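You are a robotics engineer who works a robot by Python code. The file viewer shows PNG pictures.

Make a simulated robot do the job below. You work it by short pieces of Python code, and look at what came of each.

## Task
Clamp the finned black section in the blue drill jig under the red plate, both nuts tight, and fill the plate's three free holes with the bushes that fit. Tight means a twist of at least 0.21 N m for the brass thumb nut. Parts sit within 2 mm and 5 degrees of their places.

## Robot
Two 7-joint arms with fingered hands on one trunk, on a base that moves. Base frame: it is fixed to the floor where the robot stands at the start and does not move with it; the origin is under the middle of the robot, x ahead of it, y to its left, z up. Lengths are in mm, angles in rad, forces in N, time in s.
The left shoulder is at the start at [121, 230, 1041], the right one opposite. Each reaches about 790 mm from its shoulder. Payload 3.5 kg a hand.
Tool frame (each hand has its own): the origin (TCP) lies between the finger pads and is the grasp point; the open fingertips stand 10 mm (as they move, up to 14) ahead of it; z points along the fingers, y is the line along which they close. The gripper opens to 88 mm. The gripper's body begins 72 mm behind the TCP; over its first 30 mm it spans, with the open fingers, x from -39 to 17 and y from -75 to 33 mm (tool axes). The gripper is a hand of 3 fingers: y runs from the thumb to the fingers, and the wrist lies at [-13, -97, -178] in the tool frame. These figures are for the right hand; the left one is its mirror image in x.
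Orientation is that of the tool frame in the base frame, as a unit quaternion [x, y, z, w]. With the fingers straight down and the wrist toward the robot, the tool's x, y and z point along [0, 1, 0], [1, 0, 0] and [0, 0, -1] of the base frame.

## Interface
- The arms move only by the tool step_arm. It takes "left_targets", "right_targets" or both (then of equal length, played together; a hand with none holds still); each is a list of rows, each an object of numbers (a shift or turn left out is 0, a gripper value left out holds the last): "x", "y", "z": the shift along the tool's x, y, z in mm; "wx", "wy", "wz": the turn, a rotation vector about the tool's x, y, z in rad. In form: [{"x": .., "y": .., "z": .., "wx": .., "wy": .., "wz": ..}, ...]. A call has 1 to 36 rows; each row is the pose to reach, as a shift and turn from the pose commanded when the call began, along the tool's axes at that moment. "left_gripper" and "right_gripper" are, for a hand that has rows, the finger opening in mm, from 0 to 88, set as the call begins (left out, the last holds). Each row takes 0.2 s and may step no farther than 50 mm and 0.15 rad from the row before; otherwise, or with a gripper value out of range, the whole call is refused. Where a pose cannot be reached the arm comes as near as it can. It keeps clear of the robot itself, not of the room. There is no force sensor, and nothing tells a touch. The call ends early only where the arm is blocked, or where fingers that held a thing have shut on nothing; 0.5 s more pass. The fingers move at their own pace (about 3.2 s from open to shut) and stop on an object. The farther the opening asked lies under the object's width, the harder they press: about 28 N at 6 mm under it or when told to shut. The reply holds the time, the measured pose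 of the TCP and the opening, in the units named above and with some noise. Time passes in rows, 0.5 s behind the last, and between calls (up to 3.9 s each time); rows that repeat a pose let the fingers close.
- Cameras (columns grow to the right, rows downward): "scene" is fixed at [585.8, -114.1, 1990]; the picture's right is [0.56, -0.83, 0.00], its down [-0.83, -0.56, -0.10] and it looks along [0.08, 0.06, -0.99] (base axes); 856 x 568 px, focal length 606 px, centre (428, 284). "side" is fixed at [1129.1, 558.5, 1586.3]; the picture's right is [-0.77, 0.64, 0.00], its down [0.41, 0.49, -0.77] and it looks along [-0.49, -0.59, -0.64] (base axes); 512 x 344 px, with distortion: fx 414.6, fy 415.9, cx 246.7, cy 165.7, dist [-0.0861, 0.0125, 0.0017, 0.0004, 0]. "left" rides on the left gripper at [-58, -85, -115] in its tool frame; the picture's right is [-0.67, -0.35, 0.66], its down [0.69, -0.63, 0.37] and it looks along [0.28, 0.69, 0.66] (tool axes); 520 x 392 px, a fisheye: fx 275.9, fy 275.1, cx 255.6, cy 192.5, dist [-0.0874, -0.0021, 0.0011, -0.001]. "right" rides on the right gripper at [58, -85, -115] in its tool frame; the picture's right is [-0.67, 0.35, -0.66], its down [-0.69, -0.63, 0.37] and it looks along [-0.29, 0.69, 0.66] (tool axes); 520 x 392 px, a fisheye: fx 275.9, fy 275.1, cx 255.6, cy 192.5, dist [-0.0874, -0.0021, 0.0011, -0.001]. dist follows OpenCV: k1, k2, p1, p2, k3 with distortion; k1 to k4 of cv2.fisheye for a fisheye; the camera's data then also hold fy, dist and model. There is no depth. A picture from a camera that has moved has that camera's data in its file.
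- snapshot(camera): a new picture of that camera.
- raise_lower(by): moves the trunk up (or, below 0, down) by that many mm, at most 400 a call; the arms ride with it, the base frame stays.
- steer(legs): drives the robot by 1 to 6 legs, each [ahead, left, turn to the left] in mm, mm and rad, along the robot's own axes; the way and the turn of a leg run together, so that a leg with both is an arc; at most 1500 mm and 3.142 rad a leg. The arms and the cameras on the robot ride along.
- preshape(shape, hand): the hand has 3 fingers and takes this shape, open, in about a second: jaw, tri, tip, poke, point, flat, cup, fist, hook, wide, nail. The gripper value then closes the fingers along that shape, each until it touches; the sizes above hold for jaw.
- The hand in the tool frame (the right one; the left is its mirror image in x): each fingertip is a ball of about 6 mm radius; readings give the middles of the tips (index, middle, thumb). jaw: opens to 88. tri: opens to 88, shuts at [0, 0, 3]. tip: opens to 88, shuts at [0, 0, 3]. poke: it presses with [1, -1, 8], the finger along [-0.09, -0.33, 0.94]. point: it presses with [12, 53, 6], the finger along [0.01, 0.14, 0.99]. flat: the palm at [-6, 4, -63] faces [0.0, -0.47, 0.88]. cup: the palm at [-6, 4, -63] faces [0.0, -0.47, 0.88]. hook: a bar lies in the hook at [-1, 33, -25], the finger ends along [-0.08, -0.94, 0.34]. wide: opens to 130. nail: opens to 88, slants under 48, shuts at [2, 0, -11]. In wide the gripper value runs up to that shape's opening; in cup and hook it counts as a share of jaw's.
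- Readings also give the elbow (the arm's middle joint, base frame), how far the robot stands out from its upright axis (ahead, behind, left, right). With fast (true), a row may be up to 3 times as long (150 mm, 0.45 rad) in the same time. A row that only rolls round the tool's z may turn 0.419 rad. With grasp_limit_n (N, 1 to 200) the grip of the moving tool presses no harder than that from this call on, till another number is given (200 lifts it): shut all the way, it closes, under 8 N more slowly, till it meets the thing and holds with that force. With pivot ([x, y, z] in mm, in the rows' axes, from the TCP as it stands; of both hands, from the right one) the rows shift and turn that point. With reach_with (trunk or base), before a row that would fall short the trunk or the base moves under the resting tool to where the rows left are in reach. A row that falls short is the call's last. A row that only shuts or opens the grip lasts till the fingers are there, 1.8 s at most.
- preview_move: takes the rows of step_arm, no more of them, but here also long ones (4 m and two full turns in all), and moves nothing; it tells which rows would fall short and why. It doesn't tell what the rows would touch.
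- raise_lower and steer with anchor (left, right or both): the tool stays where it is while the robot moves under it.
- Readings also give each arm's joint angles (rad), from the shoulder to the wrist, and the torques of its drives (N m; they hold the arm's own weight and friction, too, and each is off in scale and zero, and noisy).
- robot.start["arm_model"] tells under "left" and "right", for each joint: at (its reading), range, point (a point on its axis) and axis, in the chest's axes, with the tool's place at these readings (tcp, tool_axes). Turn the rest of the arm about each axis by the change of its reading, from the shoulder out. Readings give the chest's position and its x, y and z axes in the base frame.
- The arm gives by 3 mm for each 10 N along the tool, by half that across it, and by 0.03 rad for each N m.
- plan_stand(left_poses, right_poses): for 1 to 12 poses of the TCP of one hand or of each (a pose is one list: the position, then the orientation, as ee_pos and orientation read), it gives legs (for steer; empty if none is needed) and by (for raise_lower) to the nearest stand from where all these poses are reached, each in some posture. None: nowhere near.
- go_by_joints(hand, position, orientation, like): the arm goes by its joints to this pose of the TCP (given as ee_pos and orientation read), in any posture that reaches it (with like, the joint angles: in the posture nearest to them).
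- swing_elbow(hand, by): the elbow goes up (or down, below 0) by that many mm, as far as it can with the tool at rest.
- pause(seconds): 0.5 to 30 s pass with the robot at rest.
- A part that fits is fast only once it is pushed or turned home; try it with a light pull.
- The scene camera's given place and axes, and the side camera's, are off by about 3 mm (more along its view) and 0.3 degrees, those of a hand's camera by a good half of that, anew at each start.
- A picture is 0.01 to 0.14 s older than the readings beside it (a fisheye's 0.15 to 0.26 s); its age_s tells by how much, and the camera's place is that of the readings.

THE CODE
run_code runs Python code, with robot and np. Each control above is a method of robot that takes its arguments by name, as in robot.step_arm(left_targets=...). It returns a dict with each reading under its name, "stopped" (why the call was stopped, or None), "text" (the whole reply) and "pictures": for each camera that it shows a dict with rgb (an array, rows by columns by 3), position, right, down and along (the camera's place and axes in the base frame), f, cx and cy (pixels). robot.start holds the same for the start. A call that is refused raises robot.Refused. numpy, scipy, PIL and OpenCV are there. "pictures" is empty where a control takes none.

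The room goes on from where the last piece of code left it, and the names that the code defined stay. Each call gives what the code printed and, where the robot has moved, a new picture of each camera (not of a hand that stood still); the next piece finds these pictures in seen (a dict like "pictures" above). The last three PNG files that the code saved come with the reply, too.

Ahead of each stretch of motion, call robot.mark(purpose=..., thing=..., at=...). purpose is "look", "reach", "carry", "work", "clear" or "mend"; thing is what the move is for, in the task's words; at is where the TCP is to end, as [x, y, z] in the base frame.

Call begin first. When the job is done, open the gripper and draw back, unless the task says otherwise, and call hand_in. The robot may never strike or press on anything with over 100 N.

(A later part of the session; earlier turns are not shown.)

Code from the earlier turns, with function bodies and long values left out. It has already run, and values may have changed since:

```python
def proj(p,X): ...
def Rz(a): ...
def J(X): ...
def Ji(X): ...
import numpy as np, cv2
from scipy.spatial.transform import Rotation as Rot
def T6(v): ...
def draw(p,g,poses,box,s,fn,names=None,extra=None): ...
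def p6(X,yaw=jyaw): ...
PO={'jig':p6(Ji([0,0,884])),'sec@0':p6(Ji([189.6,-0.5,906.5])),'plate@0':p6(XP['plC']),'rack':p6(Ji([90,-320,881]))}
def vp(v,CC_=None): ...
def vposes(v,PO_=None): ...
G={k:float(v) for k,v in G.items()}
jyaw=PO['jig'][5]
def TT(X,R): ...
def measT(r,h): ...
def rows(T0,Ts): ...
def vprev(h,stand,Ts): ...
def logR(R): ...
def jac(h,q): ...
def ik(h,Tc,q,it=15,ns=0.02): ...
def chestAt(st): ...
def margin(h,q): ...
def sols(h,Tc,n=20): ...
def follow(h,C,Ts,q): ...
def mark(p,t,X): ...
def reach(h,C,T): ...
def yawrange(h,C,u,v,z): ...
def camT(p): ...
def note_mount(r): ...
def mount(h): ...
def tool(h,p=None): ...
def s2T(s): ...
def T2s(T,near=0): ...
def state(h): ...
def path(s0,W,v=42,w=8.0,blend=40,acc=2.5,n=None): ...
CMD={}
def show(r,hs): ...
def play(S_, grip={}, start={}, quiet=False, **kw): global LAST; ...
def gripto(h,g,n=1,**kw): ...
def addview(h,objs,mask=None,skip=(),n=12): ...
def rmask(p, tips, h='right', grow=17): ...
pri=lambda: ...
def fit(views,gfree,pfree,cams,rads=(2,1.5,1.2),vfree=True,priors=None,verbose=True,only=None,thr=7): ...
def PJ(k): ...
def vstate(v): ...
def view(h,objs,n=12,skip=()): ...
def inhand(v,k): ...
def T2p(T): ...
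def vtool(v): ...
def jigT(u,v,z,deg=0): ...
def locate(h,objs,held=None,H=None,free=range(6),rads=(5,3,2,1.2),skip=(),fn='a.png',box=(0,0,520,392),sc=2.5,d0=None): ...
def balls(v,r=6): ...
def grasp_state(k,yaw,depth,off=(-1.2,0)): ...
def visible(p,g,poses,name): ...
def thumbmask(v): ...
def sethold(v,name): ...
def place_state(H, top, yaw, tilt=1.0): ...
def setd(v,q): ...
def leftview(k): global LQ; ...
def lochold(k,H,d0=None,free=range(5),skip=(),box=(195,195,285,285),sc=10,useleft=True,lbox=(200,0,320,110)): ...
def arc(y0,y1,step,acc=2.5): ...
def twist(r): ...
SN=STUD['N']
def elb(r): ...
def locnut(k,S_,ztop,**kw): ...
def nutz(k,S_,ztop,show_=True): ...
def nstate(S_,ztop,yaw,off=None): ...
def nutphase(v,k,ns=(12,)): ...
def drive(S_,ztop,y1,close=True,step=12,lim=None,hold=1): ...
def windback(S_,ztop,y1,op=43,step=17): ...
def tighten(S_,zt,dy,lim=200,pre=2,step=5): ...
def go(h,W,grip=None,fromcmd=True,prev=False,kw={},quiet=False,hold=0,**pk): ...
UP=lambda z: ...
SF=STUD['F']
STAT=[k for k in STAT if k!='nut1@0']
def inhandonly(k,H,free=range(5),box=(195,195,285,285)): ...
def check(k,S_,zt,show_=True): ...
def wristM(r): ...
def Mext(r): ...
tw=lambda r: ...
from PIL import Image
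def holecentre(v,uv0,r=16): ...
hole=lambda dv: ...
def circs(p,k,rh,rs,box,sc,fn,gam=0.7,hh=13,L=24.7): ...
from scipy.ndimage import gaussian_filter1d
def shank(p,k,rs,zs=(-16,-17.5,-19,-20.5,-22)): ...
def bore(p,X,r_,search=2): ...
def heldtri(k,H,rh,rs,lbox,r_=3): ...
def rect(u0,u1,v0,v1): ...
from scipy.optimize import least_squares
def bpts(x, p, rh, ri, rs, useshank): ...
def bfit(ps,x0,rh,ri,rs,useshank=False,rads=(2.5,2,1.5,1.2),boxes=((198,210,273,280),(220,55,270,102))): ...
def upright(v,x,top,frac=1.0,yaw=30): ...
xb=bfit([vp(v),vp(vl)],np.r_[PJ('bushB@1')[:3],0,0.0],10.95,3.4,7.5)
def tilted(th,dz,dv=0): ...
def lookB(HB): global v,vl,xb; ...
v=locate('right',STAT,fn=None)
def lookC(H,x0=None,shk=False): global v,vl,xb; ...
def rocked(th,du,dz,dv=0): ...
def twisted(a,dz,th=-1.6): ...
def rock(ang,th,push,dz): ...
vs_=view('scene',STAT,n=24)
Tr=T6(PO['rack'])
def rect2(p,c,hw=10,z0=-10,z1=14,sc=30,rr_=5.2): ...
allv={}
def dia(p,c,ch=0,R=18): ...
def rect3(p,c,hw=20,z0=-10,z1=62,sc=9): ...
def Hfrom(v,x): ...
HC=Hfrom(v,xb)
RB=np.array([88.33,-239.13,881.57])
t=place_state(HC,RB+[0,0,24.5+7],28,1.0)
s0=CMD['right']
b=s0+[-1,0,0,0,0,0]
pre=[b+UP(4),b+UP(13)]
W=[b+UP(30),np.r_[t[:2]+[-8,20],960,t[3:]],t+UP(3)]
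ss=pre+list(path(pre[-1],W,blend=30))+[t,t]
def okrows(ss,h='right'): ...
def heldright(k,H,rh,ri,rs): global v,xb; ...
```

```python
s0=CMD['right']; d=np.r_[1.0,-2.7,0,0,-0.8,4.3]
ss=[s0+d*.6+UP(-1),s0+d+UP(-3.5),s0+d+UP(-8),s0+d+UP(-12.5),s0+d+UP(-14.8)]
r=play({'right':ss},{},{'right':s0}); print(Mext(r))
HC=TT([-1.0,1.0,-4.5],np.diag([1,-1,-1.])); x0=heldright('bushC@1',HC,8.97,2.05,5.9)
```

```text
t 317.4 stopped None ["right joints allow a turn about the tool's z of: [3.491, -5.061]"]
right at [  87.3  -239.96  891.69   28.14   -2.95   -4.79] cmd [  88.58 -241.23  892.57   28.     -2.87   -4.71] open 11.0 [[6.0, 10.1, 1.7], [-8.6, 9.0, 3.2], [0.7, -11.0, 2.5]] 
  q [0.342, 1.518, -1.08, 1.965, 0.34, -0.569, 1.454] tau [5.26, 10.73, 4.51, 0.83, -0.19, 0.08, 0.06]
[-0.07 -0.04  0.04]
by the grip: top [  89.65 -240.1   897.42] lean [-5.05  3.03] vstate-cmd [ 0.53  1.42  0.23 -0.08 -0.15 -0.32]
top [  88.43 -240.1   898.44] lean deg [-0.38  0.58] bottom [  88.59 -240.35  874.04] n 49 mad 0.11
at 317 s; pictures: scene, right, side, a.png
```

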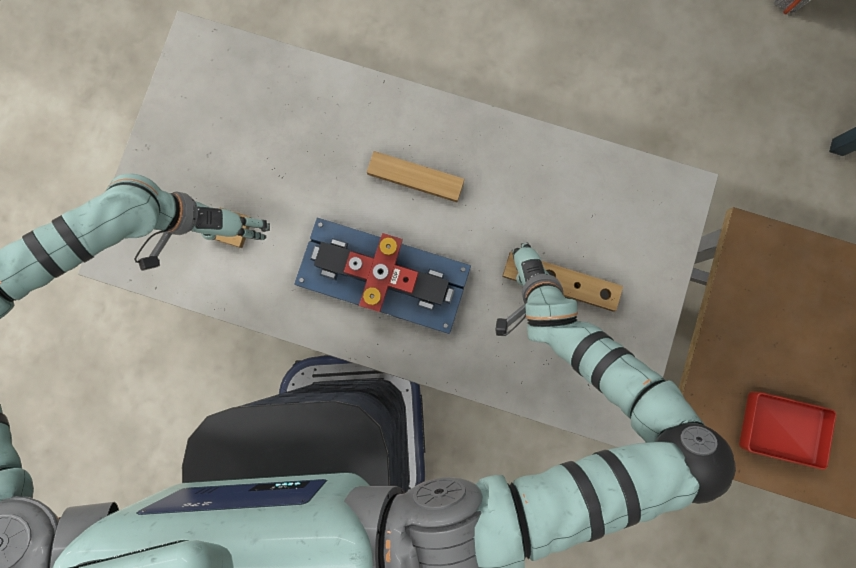

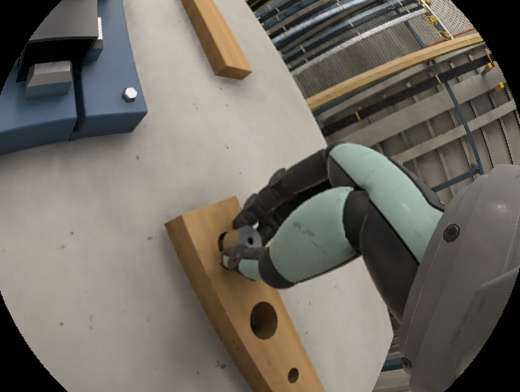

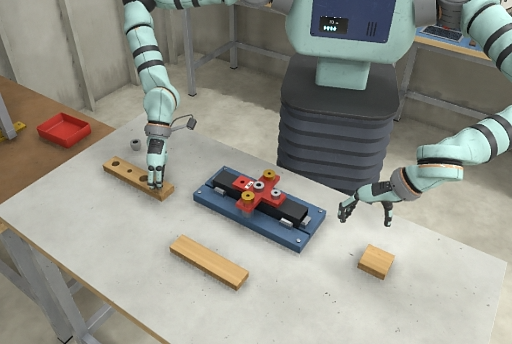

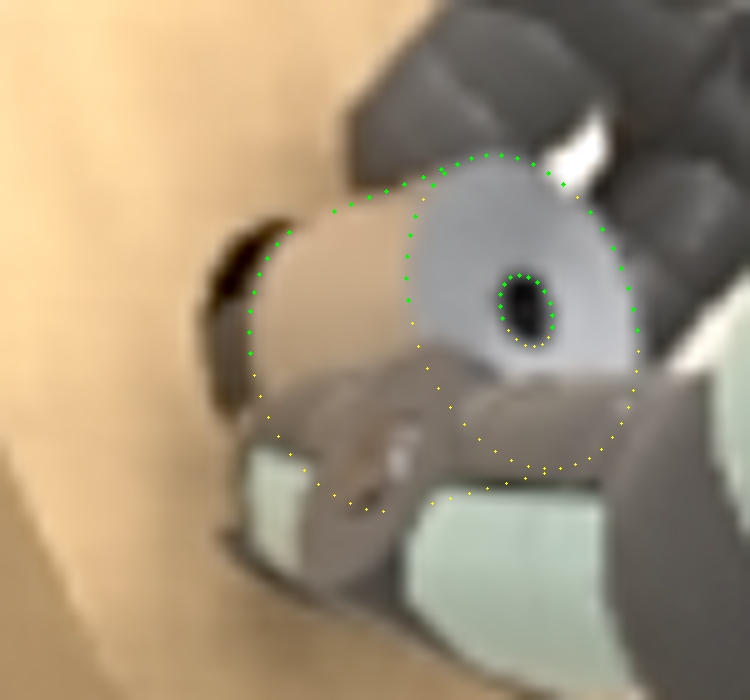

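```python
s0=CMD['right']; b=s0+[-0.3,0.5,-0.8,0,0,0]
g=grasp_state('bushB@2',36,1.8,(-1.5,-0.6))
pre=[b,b,b+UP(3),b+UP(13)]
W=[np.r_[b[:2]+[-3,8],955,29,0,0],np.r_[30,-70,970,33,0,0],np.r_[g[:2]+[0,-4],970,36,0,0],g+UP(14)]
ss=pre+list(path(pre[-1],W,blend=30)); ss.append(ss[-1])
if okrows(ss):
    mark('mend','middle bush',Ji(g[:3]))
    r=play({'right':ss},{'right':35},{'right':s0},grasp_limit_n=9)
    v=locate('right',STAT,fn=None); print(inhand(v,'bushB@2')[:3,3])
    PO['bushC@3']=p6(Ji([88.4,-239.6,894.55]))
def descend(k,yaw,depth=1.8,off=(-1.4,-0.6),gain=.7):
    global v
    s0=CMD['right']; gg=grasp_state(k,yaw,depth,off); e=gg[:3]-vstate(v)[:3]
    d=np.r_[gain*e[:2],0,0,0,0]; dz=e[2]*.5+(gg[2]-0.7-s0[2])*.5
    r=play({'right':[s0+d*.7+UP(dz*.35),s0+d+UP(dz*.85),s0+d+UP(dz)]},{},{'right':s0})
    v=locate('right',STAT,fn=None); h=inhand(v,k)[:3,3]; print('in hand',h); return h
def closeon(h,target=(-1.6,-0.6,-1.9),n=5,lim=9):
    s0=CMD['right']; T=s2T(s0); dd=np.clip((np.array(h)-target)*[.9,.7,.7],-4,4); t=T2s(T@TT(dd,np.eye(3)),s0[3])
    return play({'right':[t]*n},{'right':0},{'right':s0},grasp_limit_n=lim)
h=descend('bushB@2',36)
```

```text
every row is in reach
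t 322.6 stopped None ["right joints allow a turn about the tool's z of: [0.873, -0.873]"]
right at [ -2.85  48.2  952.69  36.05  -0.01   0.03] cmd [ -2.    46.87 952.75  36.     0.     0.  ] open 36.3 [[4.7, 23.4, 3.4], [-9.7, 24.4, 3.4], [0.6, -23.6, 2.4]] 
  q [0.822, 0.89, -1.232, 2.19, 0.846, -1.52, 1.721] tau [9.02, 4.49, 4.92, 2.1, -0.28, 0.07, 0.07]
n 272 mad px 0.199 [0.2]
 d right [ 0.08  0.28 -0.7  -0.49 -0.79 -1.29] in J [-0.49 -0.41  0.41]
vstate [ -3.25  47.84 953.17  36.     0.06  -0.01] cmd [ -2.    46.87 952.75  36.     0.     0.  ]
[-3.04 -0.16 12.62]
t 323.6 stopped None ["right joints allow a turn about the tool's z of: [0.873, -0.873]"]
right at [ -1.15  46.17 937.81  36.05   0.02   0.08] cmd [ -1.08  46.13 938.19  36.     0.     0.  ] open 36.3 [[4.7, 23.4, 3.4], [-9.7, 24.4, 3.4], [0.6, -23.6, 2.4]] 
  q [0.794, 0.881, -1.244, 2.155, 0.794, -1.477, 1.7] tau [8.68, 4.7, 4.94, 2.2, -0.35, 0.1, 0.02]
n 260 mad px 0.215 [0.22]
 d right [ 0.37 -0.18 -0.87  1.77 -0.3  -0.29] in J [-0.36 -0.11  0.88]
vstate [ -1.55  45.79 938.65  35.96  -0.04   0.1 ] cmd [ -1.08  46.13 938.19  36.     0.     0.  ]
in hand [-0.37 -0.33 -1.9 ]
at 324 s; pictures: scene, right, side
```

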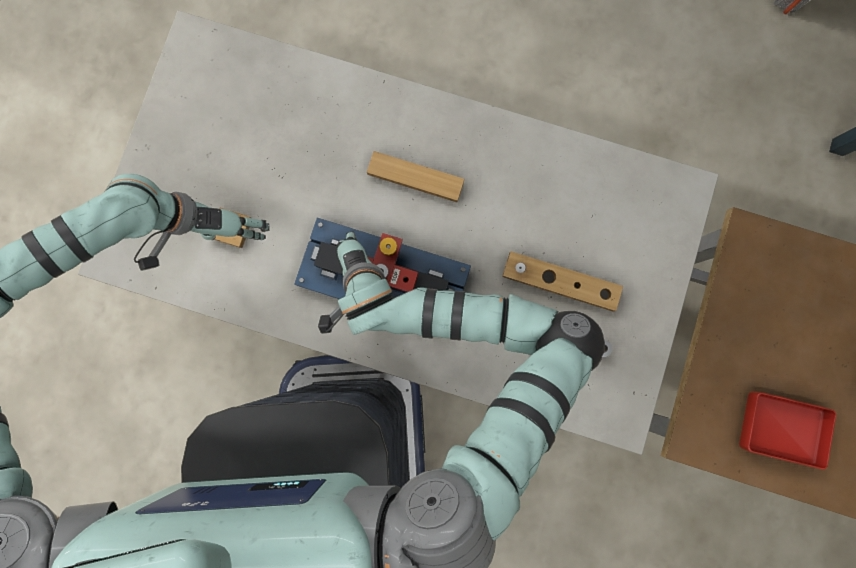

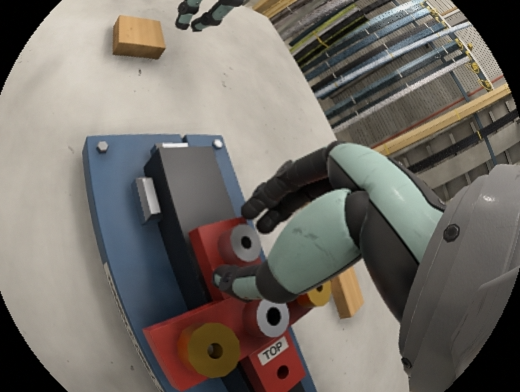

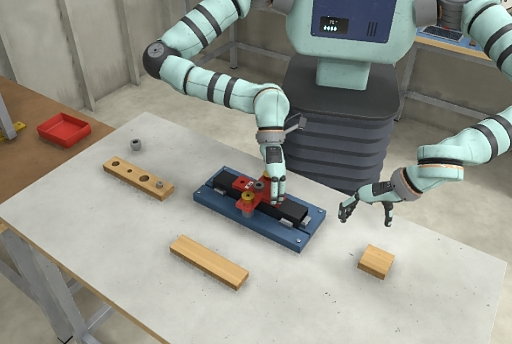

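```python
r=closeon(h,n=6); STAT.remove('bushB@2')
s0=CMD['right']
r=play({'right':[s0+UP(z) for z in (2,6,11,16,18)]},{},{'right':s0}); print(Mext(r))
HB=TT([-1.8,-0.5,-2.0],np.diag([1,-1,-1.]))
v,vl=heldtri('bushB@1',HB,10.9,7.8,(215,50,265,97))
xb=bfit([vp(v),vp(vl)],np.r_[PJ('bushB@1')[:3],0,0.0],10.95,3.4,7.8,useshank=True,boxes=((198,210,273,280),(215,50,265,97))); HB=Hfrom(v,xb); print(HB[:3,3],np.degrees(HB[:2,2]))
```

```text
t 325.3 stopped None ["right joints allow a turn about the tool's z of: [0.873, -0.873]"]
right at [ -1.59  47.39 937.72  36.01   0.04  -0.04] cmd [ -1.57  47.13 938.19  36.     0.    -0.  ] open 15.4 [[4.7, 12.1, 3.0], [-10.0, 11.0, 3.1], [0.9, -15.2, 2.2]] 
  q [0.796, 0.878, -1.244, 2.154, 0.796, -1.48, 1.702] tau [9.06, 3.93, 4.74, 1.94, -0.25, 0.06, 0.02]
t 326.6 stopped None ["right joints allow a turn about the tool's z of: [0.873, -0.873]"]
right at [ -0.85  46.55 955.49  36.05   0.03   0.03] cmd [ -1.57  47.13 956.19  36.     0.     0.  ] open 16.7 [[4.7, 12.1, 3.0], [-9.1, 10.5, 3.1], [0.0, -16.0, 1.8]] 
  q [0.82, 0.895, -1.222, 2.19, 0.853, -1.518, 1.712] tau [9.6, 3.86, 5.16, 1.86, -0.28, 0.02, 0.08]
[ 0.05 -0.02  0.05]
with the known height in the hand [ -0.23  44.6  955.11]
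triangulated [ -1.75  44.56 956.76] miss px 0.20 inhand [-0.71 -1.66 -3.65] vstate [ -0.82  46.12 953.11  36.     0.09  -0.01] -cmd [ 0.75 -1.02 -3.08]
top [ -1.43  44.27 956.35] lean deg [-0.07 -0.57] bottom [ -1.4   44.52 931.96] n 139 mad 0.19
[-1.13 -1.57 -3.25] [-0.35 -0.33]
at 327 s; pictures: scene, right, side, b.png, a.png
```

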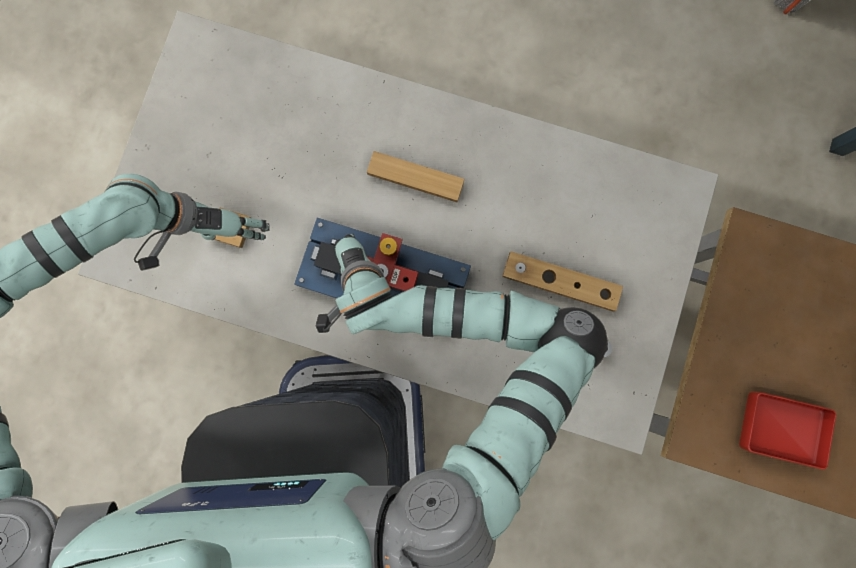

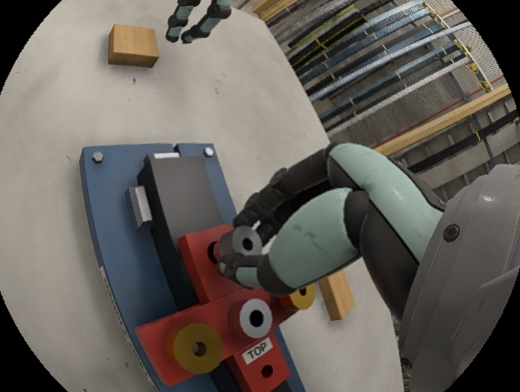

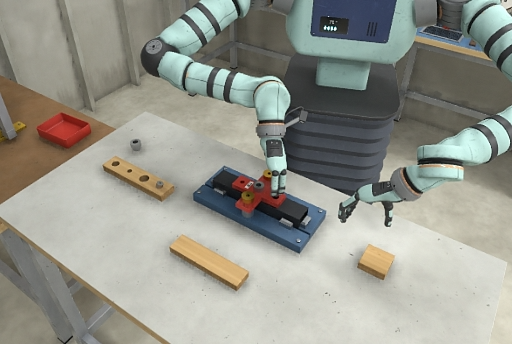

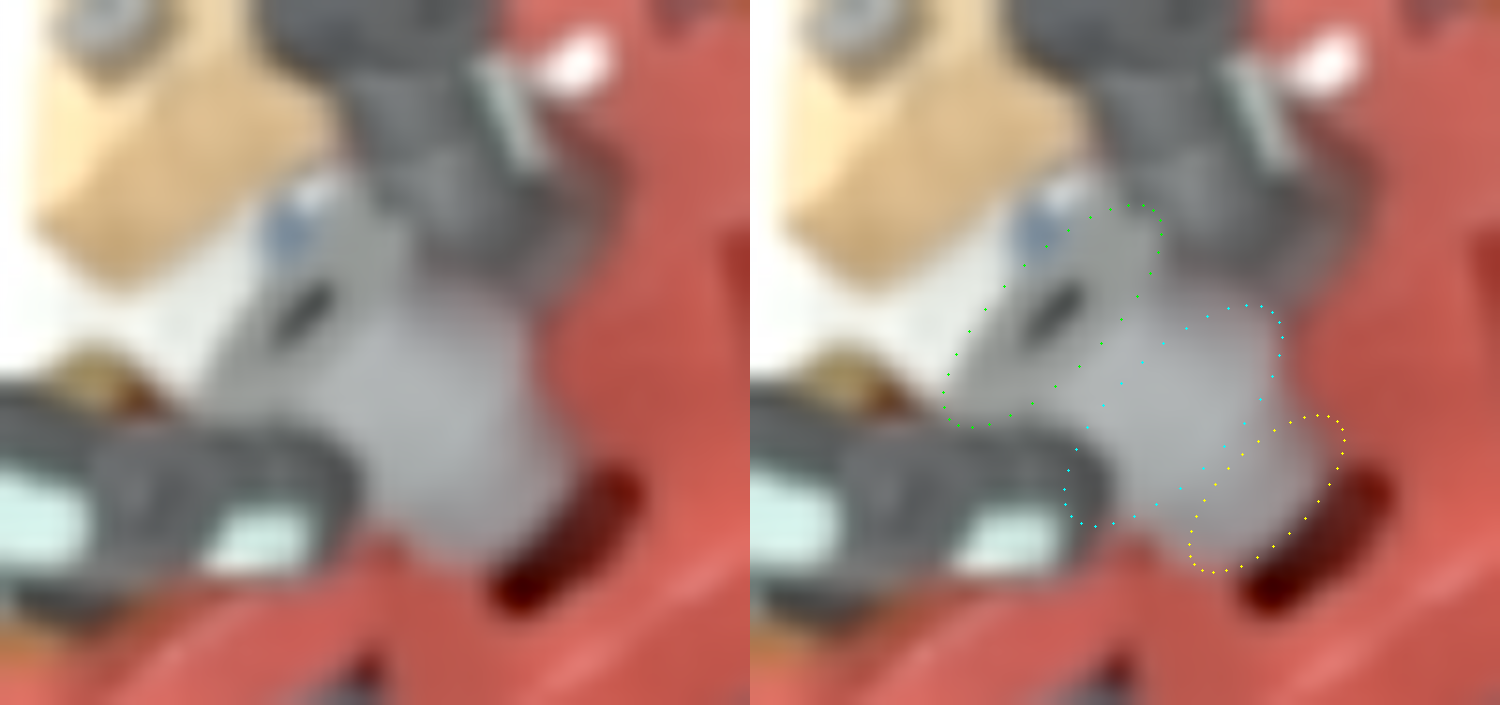

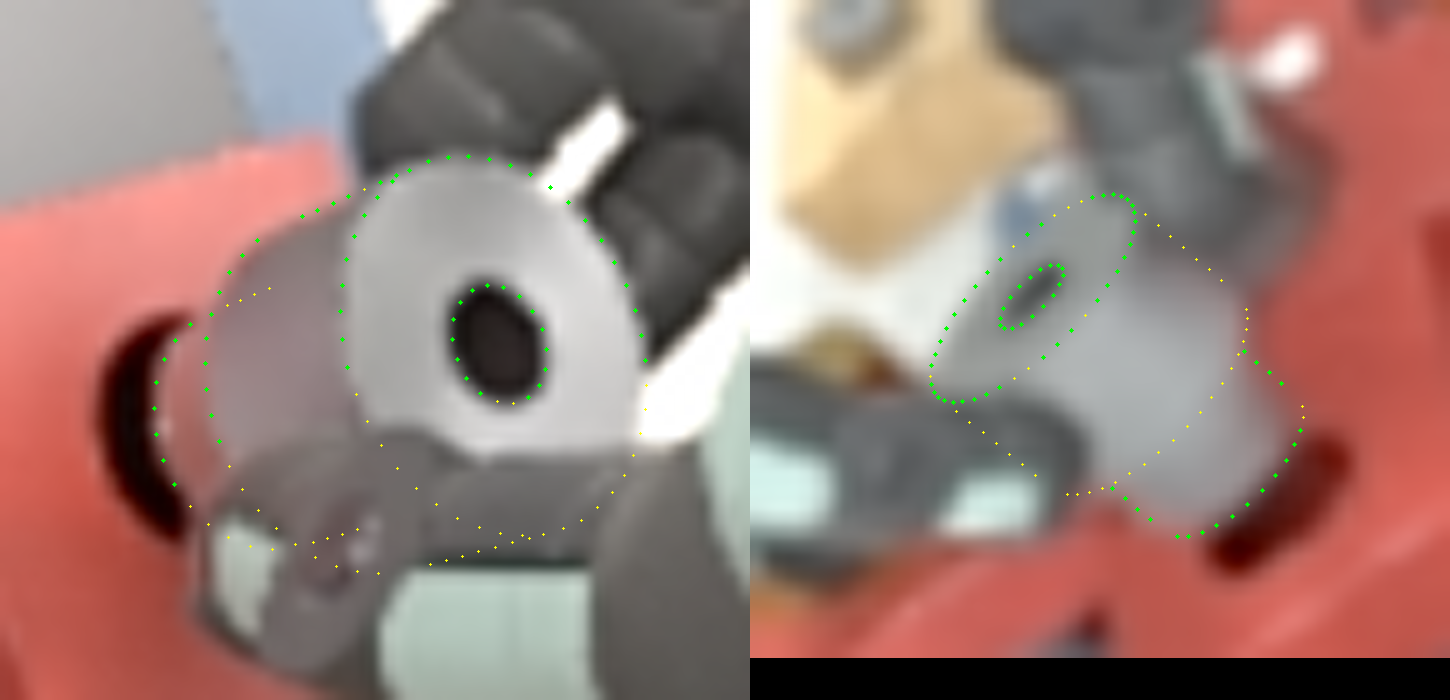

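```python
STAT.append('bushC@3')
HB=TT([-1.7,-0.7,-2.0],np.diag([1,-1,-1.]))
def setdown(k,H,top,yaw,via,thing):
    global v
    t=place_state(H,top,yaw,1.0)+UP(-1.0); s0=CMD['right']
    ss=list(path(s0,via+[np.r_[t[:2],t[2]+45,t[3:]],t+UP(5)],blend=30))+[t+UP(1.5),t,t]
    if not okrows(ss): return False
    mark('mend',thing,Ji(t[:3])); r=play({'right':ss},{},{'right':s0}); print(Mext(r))
    v=view('right',STAT+[k]); sethold(v,k.split('@')[0]); PO[k]=T2p(vtool(v)@H)
    fit([v],[],{},[],rads=(5,3,2,1.5,1.2),only=STAT,verbose=False)
    PO[k]=T2p(vtool(v)@H); fit([v],[],{k:[0,1]},[],rads=(3,2,1.5,1.2),vfree=False,only=[k],thr=4,verbose=False)
    print('top',PJ(k)[:3],'vstate-cmd',vstate(v)-CMD['right']); draw(vp(v),G,vposes(v),(0,0,520,392),2.5,'a.png'); return True
s0=CMD['right']
setdown('bushB@1',HB,[122,-150,885.9],36,[s0+UP(27),np.r_[60,-60,980,36,0,0]],'middle bush')
```

```text
every row is in reach
t 329.6 stopped None ["right joints allow a turn about the tool's z of: [2.967, -0.175]"]
right at [ 121.12 -147.89  883.38   36.04    0.14    0.04] cmd [ 121.57 -148.21  882.9    36.      0.      0.  ] open 16.3 [[5.9, 11.4, 3.4], [-8.9, 11.0, 4.3], [0.0, -16.0, 1.8]] 
  q [0.604, 1.297, -1.178, 1.796, 0.784, -0.578, 1.016] tau [7.17, 7.7, 4.83, 0.94, -0.07, 0.24, 0.09]
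[0.05 0.04 0.02]
top [ 122.24 -148.86  885.66] vstate-cmd [-0.24  0.53  0.77 -0.02  0.13  0.  ]
at 330 s; pictures: scene, right, side, a.png
```

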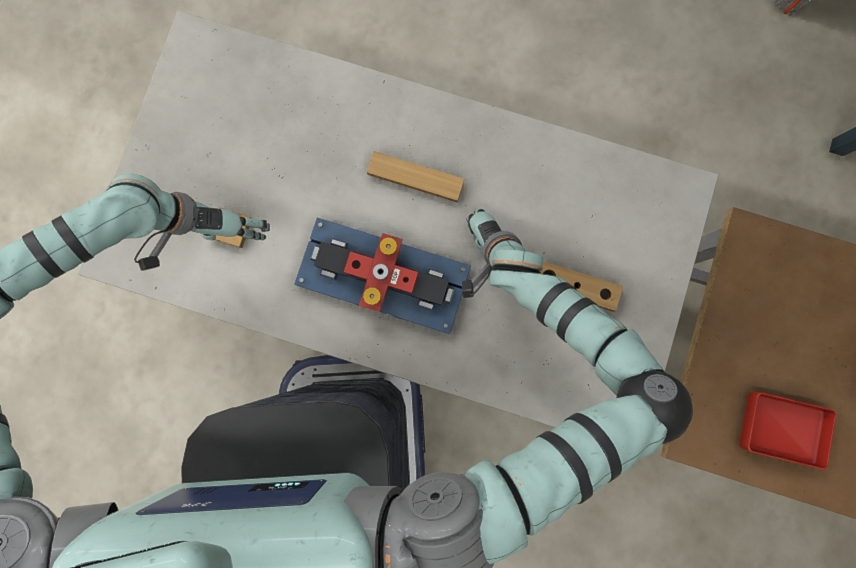

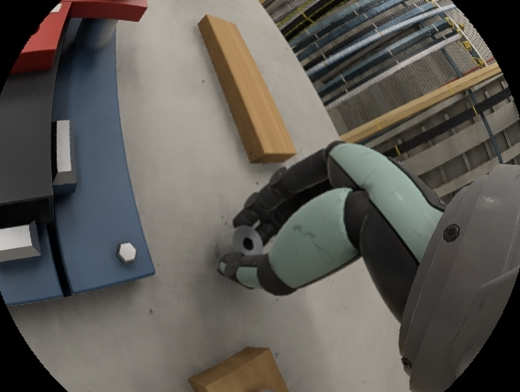

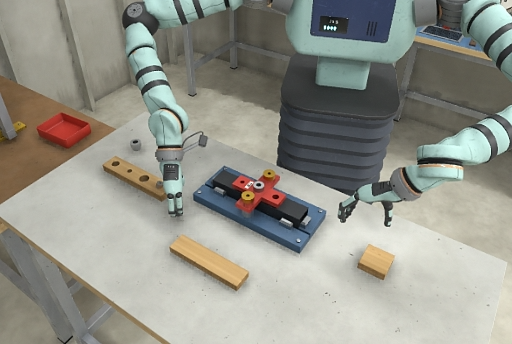

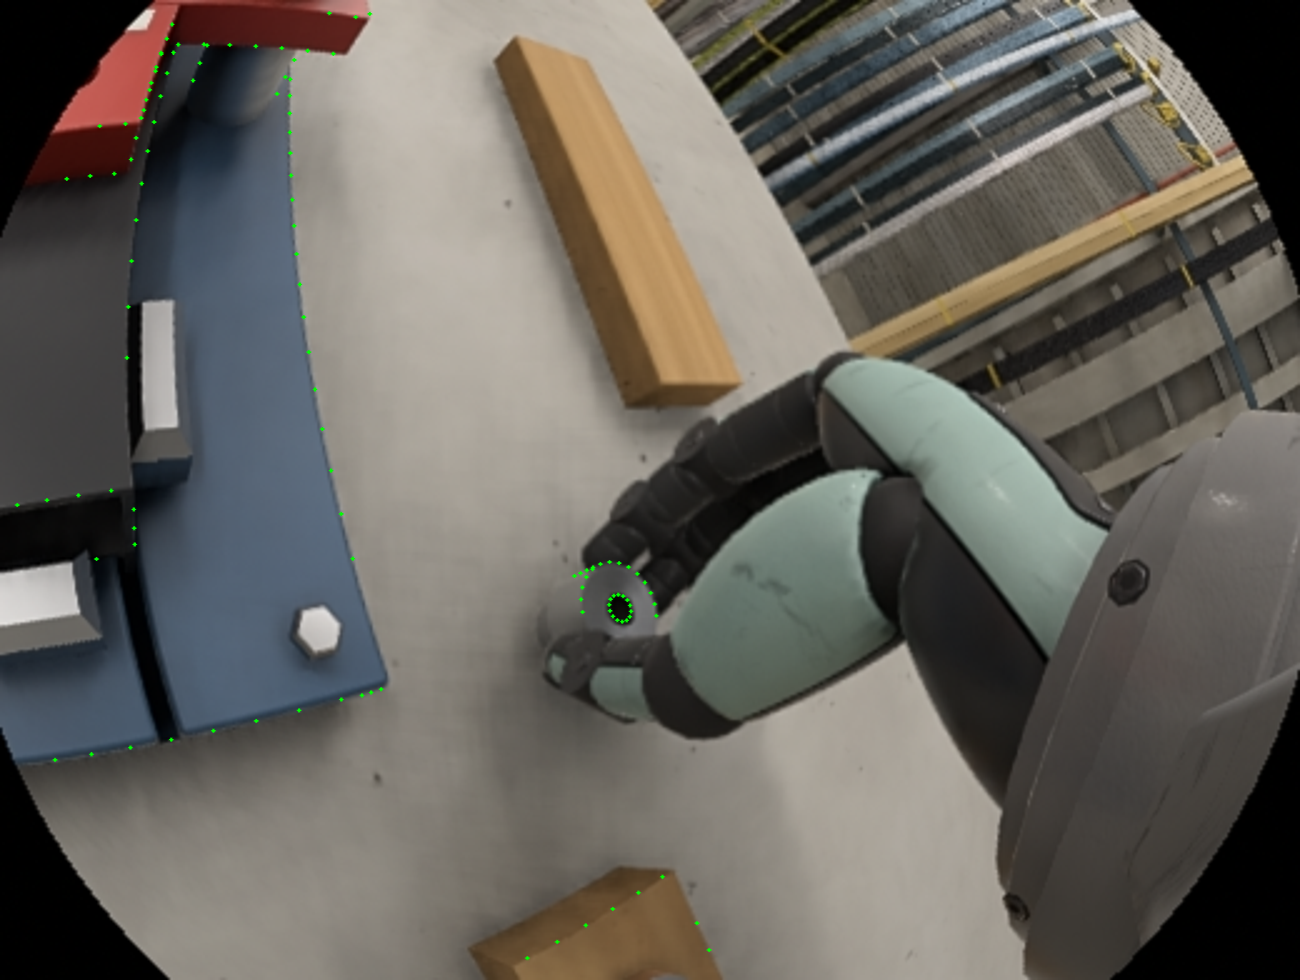

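```python
s0=CMD['right']; PO['bushB@3']=p6(Ji([122.2,-148.9,885.9]))
g=grasp_state('bushA@2',62,1.8,(-1.5,-0.6))
pre=[s0+UP(-.3),s0+UP(-.3),s0,s0+UP(4),s0+UP(15)]
W=[s0+[-8,12,70,2,0,0],np.r_[g[:2]+[6,-10],972,62,0,0],g+UP(17)]
ss=pre+list(path(pre[-1],W,blend=30)); ss.append(ss[-1]); print(np.round(ss)[4:])
if okrows(ss):
    mark('mend','large bush',Ji(g[:3]))
    r=play({'right':ss},{'right':37},{'right':s0})
    v=locate('right',STAT,fn=None); h=inhand(v,'bushA@2')[:3,3]; print(h)
    h=descend('bushA@2',62)
```

```text
[[ 122. -148.  898.   36.    0.    0.]
 [ 119. -145.  912.   37.    0.    0.]
 [ 114. -137.  940.   38.    0.    0.]
 [  93. -113.  956.   42.    0.    0.]
 [  69.  -85.  961.   48.    0.    0.]
 [  45.  -57.  965.   53.    0.    0.]
 [  21.  -30.  969.   58.    0.    0.]
 [   3.   -7.  967.   62.    0.    0.]
 [  -2.    1.  956.   62.    0.    0.]
 [  -2.    1.  956.   62.    0.    0.]]
every row is in reach
t 333.7 stopped None ["right joints allow a turn about the tool's z of: [1.396, -0.349]"]
right at [ -4.31   3.68 955.27  62.2    0.09  -0.03] cmd [ -2.5    0.68 955.8   62.     0.     0.  ] open 35.9 [[5.5, 23.9, 4.1], [-9.1, 25.0, 3.8], [0.0, -24.5, 2.4]] 
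  q [0.817, 1.155, -1.251, 2.211, 0.904, -0.946, 1.011] tau [8.03, 6.29, 5.13, 1.94, -0.2, 0.33, 0.03]
n 286 mad px 0.204 [0.2]
 d right [ 2.89  0.29  0.2   2.97 -2.21 -1.44] in J [ 2.39 -0.17  1.65]
vstate [ -1.6    3.09 956.99  61.99   0.05  -0.1 ] cmd [ -2.5    0.68 955.8   62.     0.     0.  ]
[-1.82 -3.17 16.39]
t 334.7 stopped None ["right joints allow a turn about the tool's z of: [1.396, -0.349]"]
right at [ -3.93  -1.65 937.1   62.19   0.15  -0.02] cmd [ -3.06  -1.04 937.86  62.     0.     0.  ] open 35.9 [[5.5, 23.9, 4.1], [-9.2, 23.1, 3.4], [0.0, -24.5, 2.4]] 
  q [0.773, 1.141, -1.258, 2.18, 0.85, -0.908, 0.991] tau [7.98, 5.48, 4.67, 1.73, -0.13, 0.21, 0.08]
n 257 mad px 0.247 [0.25]
 d right [ 0.99 -1.22 -0.32  1.45 -0.48 -0.87] in J [0.19 0.91 1.31]
vstate [ -3.66  -0.94 938.39  62.09   0.12  -0.02] cmd [ -3.06  -1.04 937.86  62.     0.     0.  ]
in hand [-1.77  1.37 -2.21]
at 335 s; pictures: scene, right, side
```

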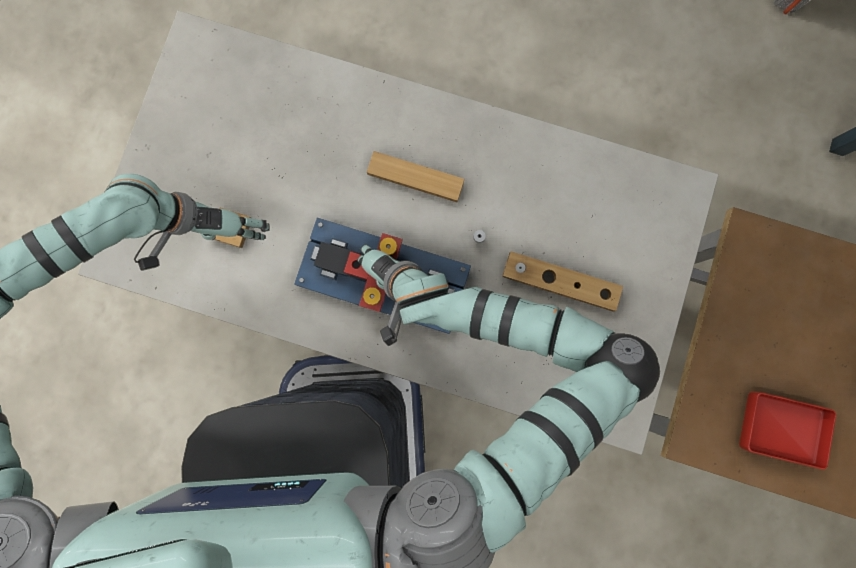

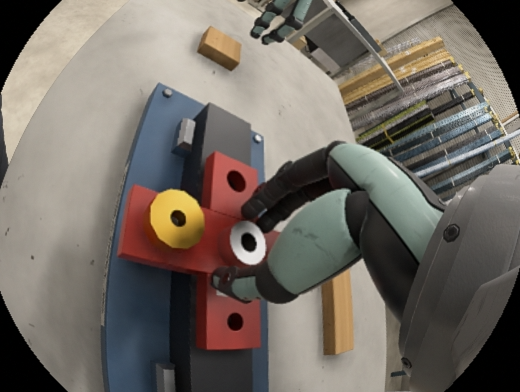

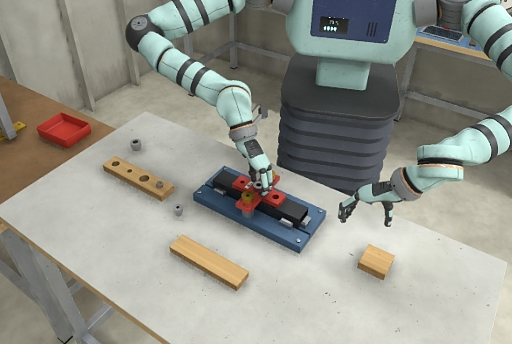

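```python
r=closeon(h,n=5); STAT.remove('bushA@2'); STAT.append('bushB@3')
v=locate('right',STAT,fn=None); zin=vstate(v)[2]-940.6
HA=inhandonly('bushA@1',TT([-1.8,-1.0,zin],np.diag([1,-1,-1.])),free=[0,1])
s0=CMD['right']
r=play({'right':[s0+UP(z) for z in (2,7,14,22)]},{},{'right':s0})
H2=inhandonly('bushA@1',HA,free=[0,1])
if r['right_opening']>14 and np.linalg.norm(H2[:2,3]-HA[:2,3])<2:
    s0=CMD['right']; setdown('bushA@1',H2,[118,-78,885.9],55,[s0+[3,-5,18,0,0,0],np.r_[95,-65,965,56,0,0]],'large bush')
```

```text
t 336.1 stopped None ["right joints allow a turn about the tool's z of: [1.396, -0.349]"]
right at [ -1.57   0.85 936.31  62.21   0.1   -0.05] cmd [ -2.28   0.11 938.07  62.     0.    -0.  ] open 19.1 [[5.3, 13.5, 2.7], [-9.7, 13.0, 2.6], [-0.5, -18.3, 1.7]] 
  q [0.778, 1.136, -1.258, 2.173, 0.853, -0.909, 0.99] tau [8.26, 5.47, 5.11, 1.85, -0.16, 0.27, 0.03]
n 242 mad px 0.223 [0.22]
 d right [ 0.1  -0.83 -0.84  1.66 -0.4  -1.89] in J [-0.66  0.32  0.92]
vstate [ -2.18   0.94 937.18  62.07   0.1   -0.02] cmd [ -2.28   0.11 938.07  62.     0.    -0.  ]
inhand [-1.15 -1.45 -3.42] [-0. -0.]
t 337.3 stopped None ["right joints allow a turn about the tool's z of: [1.396, -0.349]"]
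right at [ -2.13   1.25 959.83  62.18  -0.03  -0.07] cmd [ -2.28   0.11 960.07  62.     0.     0.  ] open 17.5 [[5.3, 13.5, 2.7], [-9.7, 13.0, 2.6], [-0.5, -18.3, 1.7]] 
  q [0.819, 1.166, -1.244, 2.218, 0.915, -0.946, 1.005] tau [8.83, 5.23, 5.09, 1.44, -0.13, 0.3, 0.02]
inhand [-2.18 -1.68 -3.42] [-0. -0.]
every row is in reach
t 339.4 stopped None ["right joints allow a turn about the tool's z of: [2.793, 0.0]"]
right at [116.12 -74.29 882.14  55.23  -0.03  -0.19] cmd [117.18 -75.37 881.48  55.    -0.    -0.  ] open 18.5 [[5.1, 12.2, 2.6], [-9.7, 13.0, 2.6], [-0.5, -18.3, 1.7]] 
  q [0.799, 1.173, -1.332, 1.707, 1.086, -0.485, 0.517] tau [7.7, 6.33, 4.3, 1.01, -0.04, 0.13, 0.09]
[ 0.2  -0.08  0.11]
top [117.98 -76.73 886.05] vstate-cmd [-0.41  0.97  1.14 -0.05 -0.14 -0.12]
at 339 s; pictures: scene, right, side, a.png
```

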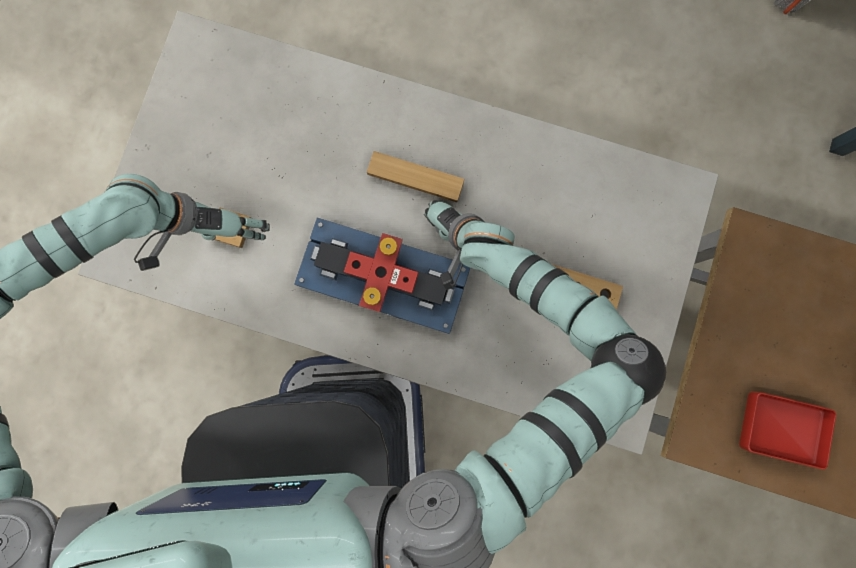

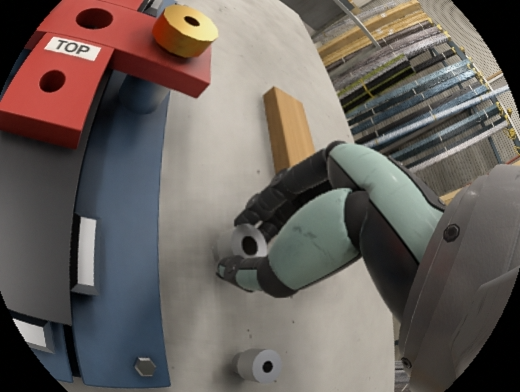

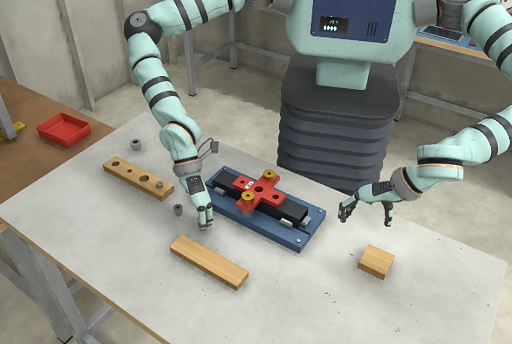

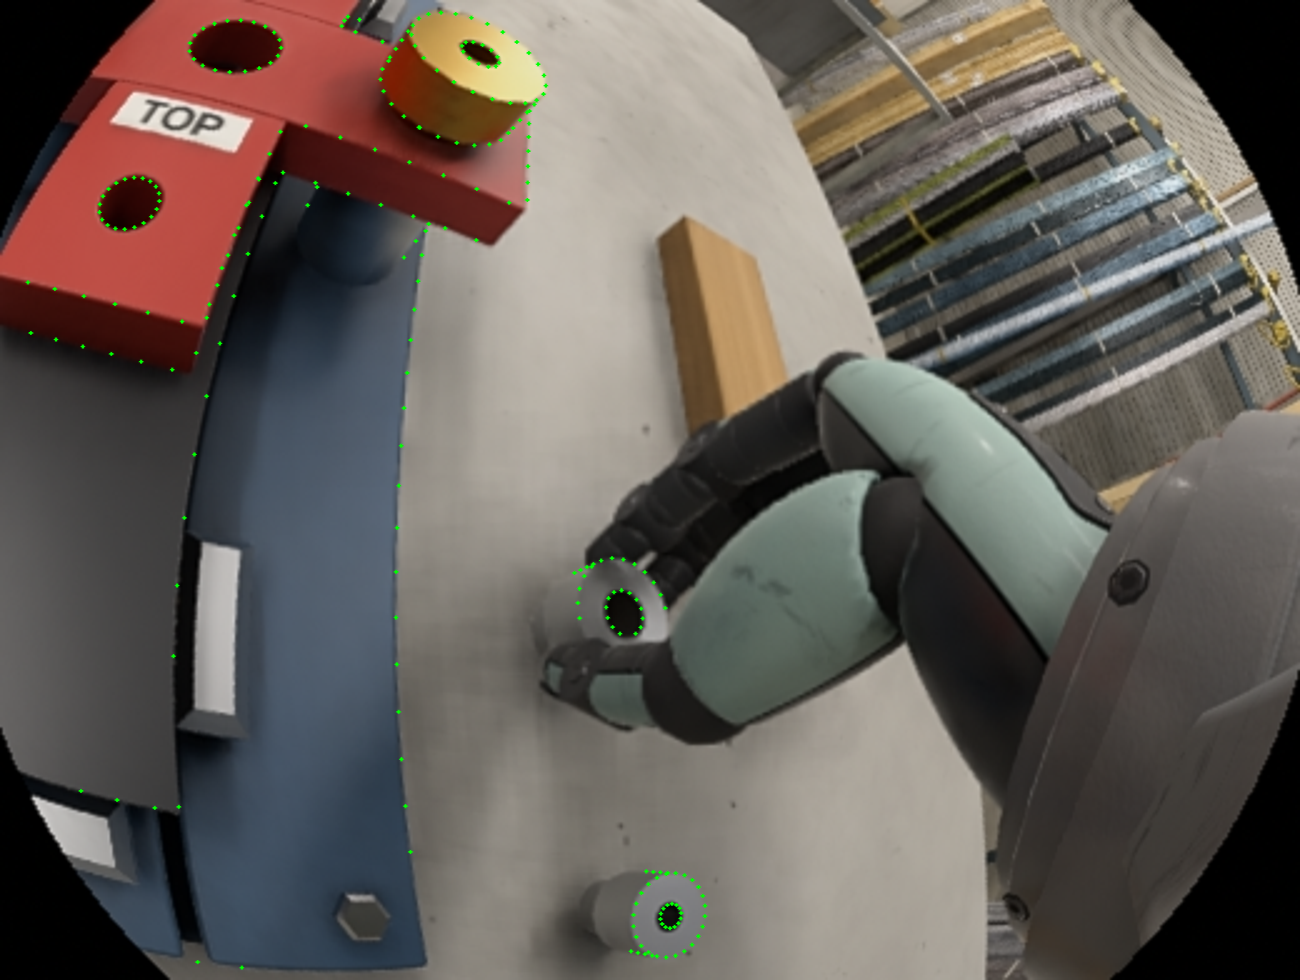

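```python
s0=CMD['right']; PO['bushA@3']=p6(Ji([118,-76.7,885.9]))
g=grasp_state('nut1@2',14,3.0,(-3,-0.6))
pre=[s0,s0,s0+UP(1),s0+UP(5),s0+UP(16)]
W=[s0+[-5,8,80,-8,0,0],np.r_[g[:2]+[6,-8],974,14,0,0],g+UP(17)]
ss=pre+list(path(pre[-1],W,blend=30)); ss.append(ss[-1]); print(np.round(ss)[4:])
if okrows(ss):
    mark('mend','brass thumb nut',Ji(g[:3]))
    r=play({'right':ss},{'right':43},{'right':s0}); STAT.append('bushA@3')
    v=locate('right',STAT,fn=None); h=inhand(v,'nut1@2')[:3,3]; print(h)
    h=descend('nut1@2',14,3.0,(-3,-0.6)); STAT.remove('nut1@2')
    v,ph=check('nut1@1',SF,943.4)
```

```text
[[117. -75. 897.  55.  -0.  -0.]
 [116. -73. 913.  53.  -0.  -0.]
 [113. -69. 942.  49.  -0.  -0.]
 [103. -58. 963.  42.  -0.  -0.]
 [ 89. -44. 966.  35.  -0.  -0.]
 [ 76. -31. 969.  28.  -0.  -0.]
 [ 62. -17. 972.  20.  -0.  -0.]
 [ 50.  -4. 970.  14.  -0.  -0.]
 [ 44.   2. 957.  14.   0.   0.]
 [ 44.   2. 957.  14.   0.   0.]]
every row is in reach
t 343.7 stopped None ["right joints allow a turn about the tool's z of: [0.698, -1.047]"]
right at [ 43.86   3.2  956.32  14.35  -0.06   0.16] cmd [ 44.45   2.45 957.45  14.     0.     0.  ] open 42.0 [[5.3, 27.4, 3.1], [-8.5, 26.6, 3.4], [-0.3, -28.4, 2.5]] 
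  q [0.803, 0.946, -1.171, 2.145, 0.935, -1.712, 2.033] tau [8.74, 5.15, 5.18, 2.13, -0.36, 0.06, 0.02]
n 407 mad px 0.199 [0.2]
 d right [ 0.18  0.85  0.53 -0.24 -4.03 -2.6 ] in J [ 0.11 -0.85 -0.55]
vstate [ 44.29   2.09 956.12  14.18  -0.04  -0.05] cmd [ 44.45   2.45 957.45  14.     0.     0.  ]
[-2.67 -0.38 12.67]
t 344.6 stopped None ["right joints allow a turn about the tool's z of: [0.698, -1.047]"]
right at [ 45.57   0.18 940.23  14.28  -0.14   0.24] cmd [ 44.56   2.71 940.77  14.     0.     0.  ] open 42.0 [[5.3, 27.4, 3.1], [-8.5, 26.6, 3.4], [-0.3, -28.4, 2.5]] 
  q [0.778, 0.93, -1.185, 2.114, 0.885, -1.674, 2.019] tau [8.88, 4.85, 5.04, 2.14, -0.37, 0.0, 0.06]
n 399 mad px 0.2 [0.2]
 d right [ 0.5  -1.28 -2.83 -2.56 -1.88 -1.68] in J [-1.27  1.07  2.67]
vstate [ 44.66   1.44 943.15  14.28  -0.04   0.06] cmd [ 44.56   2.71 940.77  14.     0.     0.  ]
in hand [-1.96 -0.57 -0.3 ]
nut top: right cam 943.17 left cam 943.62 gap -0.34 vstate [ 44.66   1.44 943.08  14.28  -0.05   0.05] err [ 0.1  -1.27  2.32  0.28 -0.05  0.05] twist 0.01
   phase (12, 0.186, 18.2) in hand 3.9 nut in hand [-1.81 -0.47 -0.08]
at 345 s; pictures: scene, right, side, a.png, b.png
```

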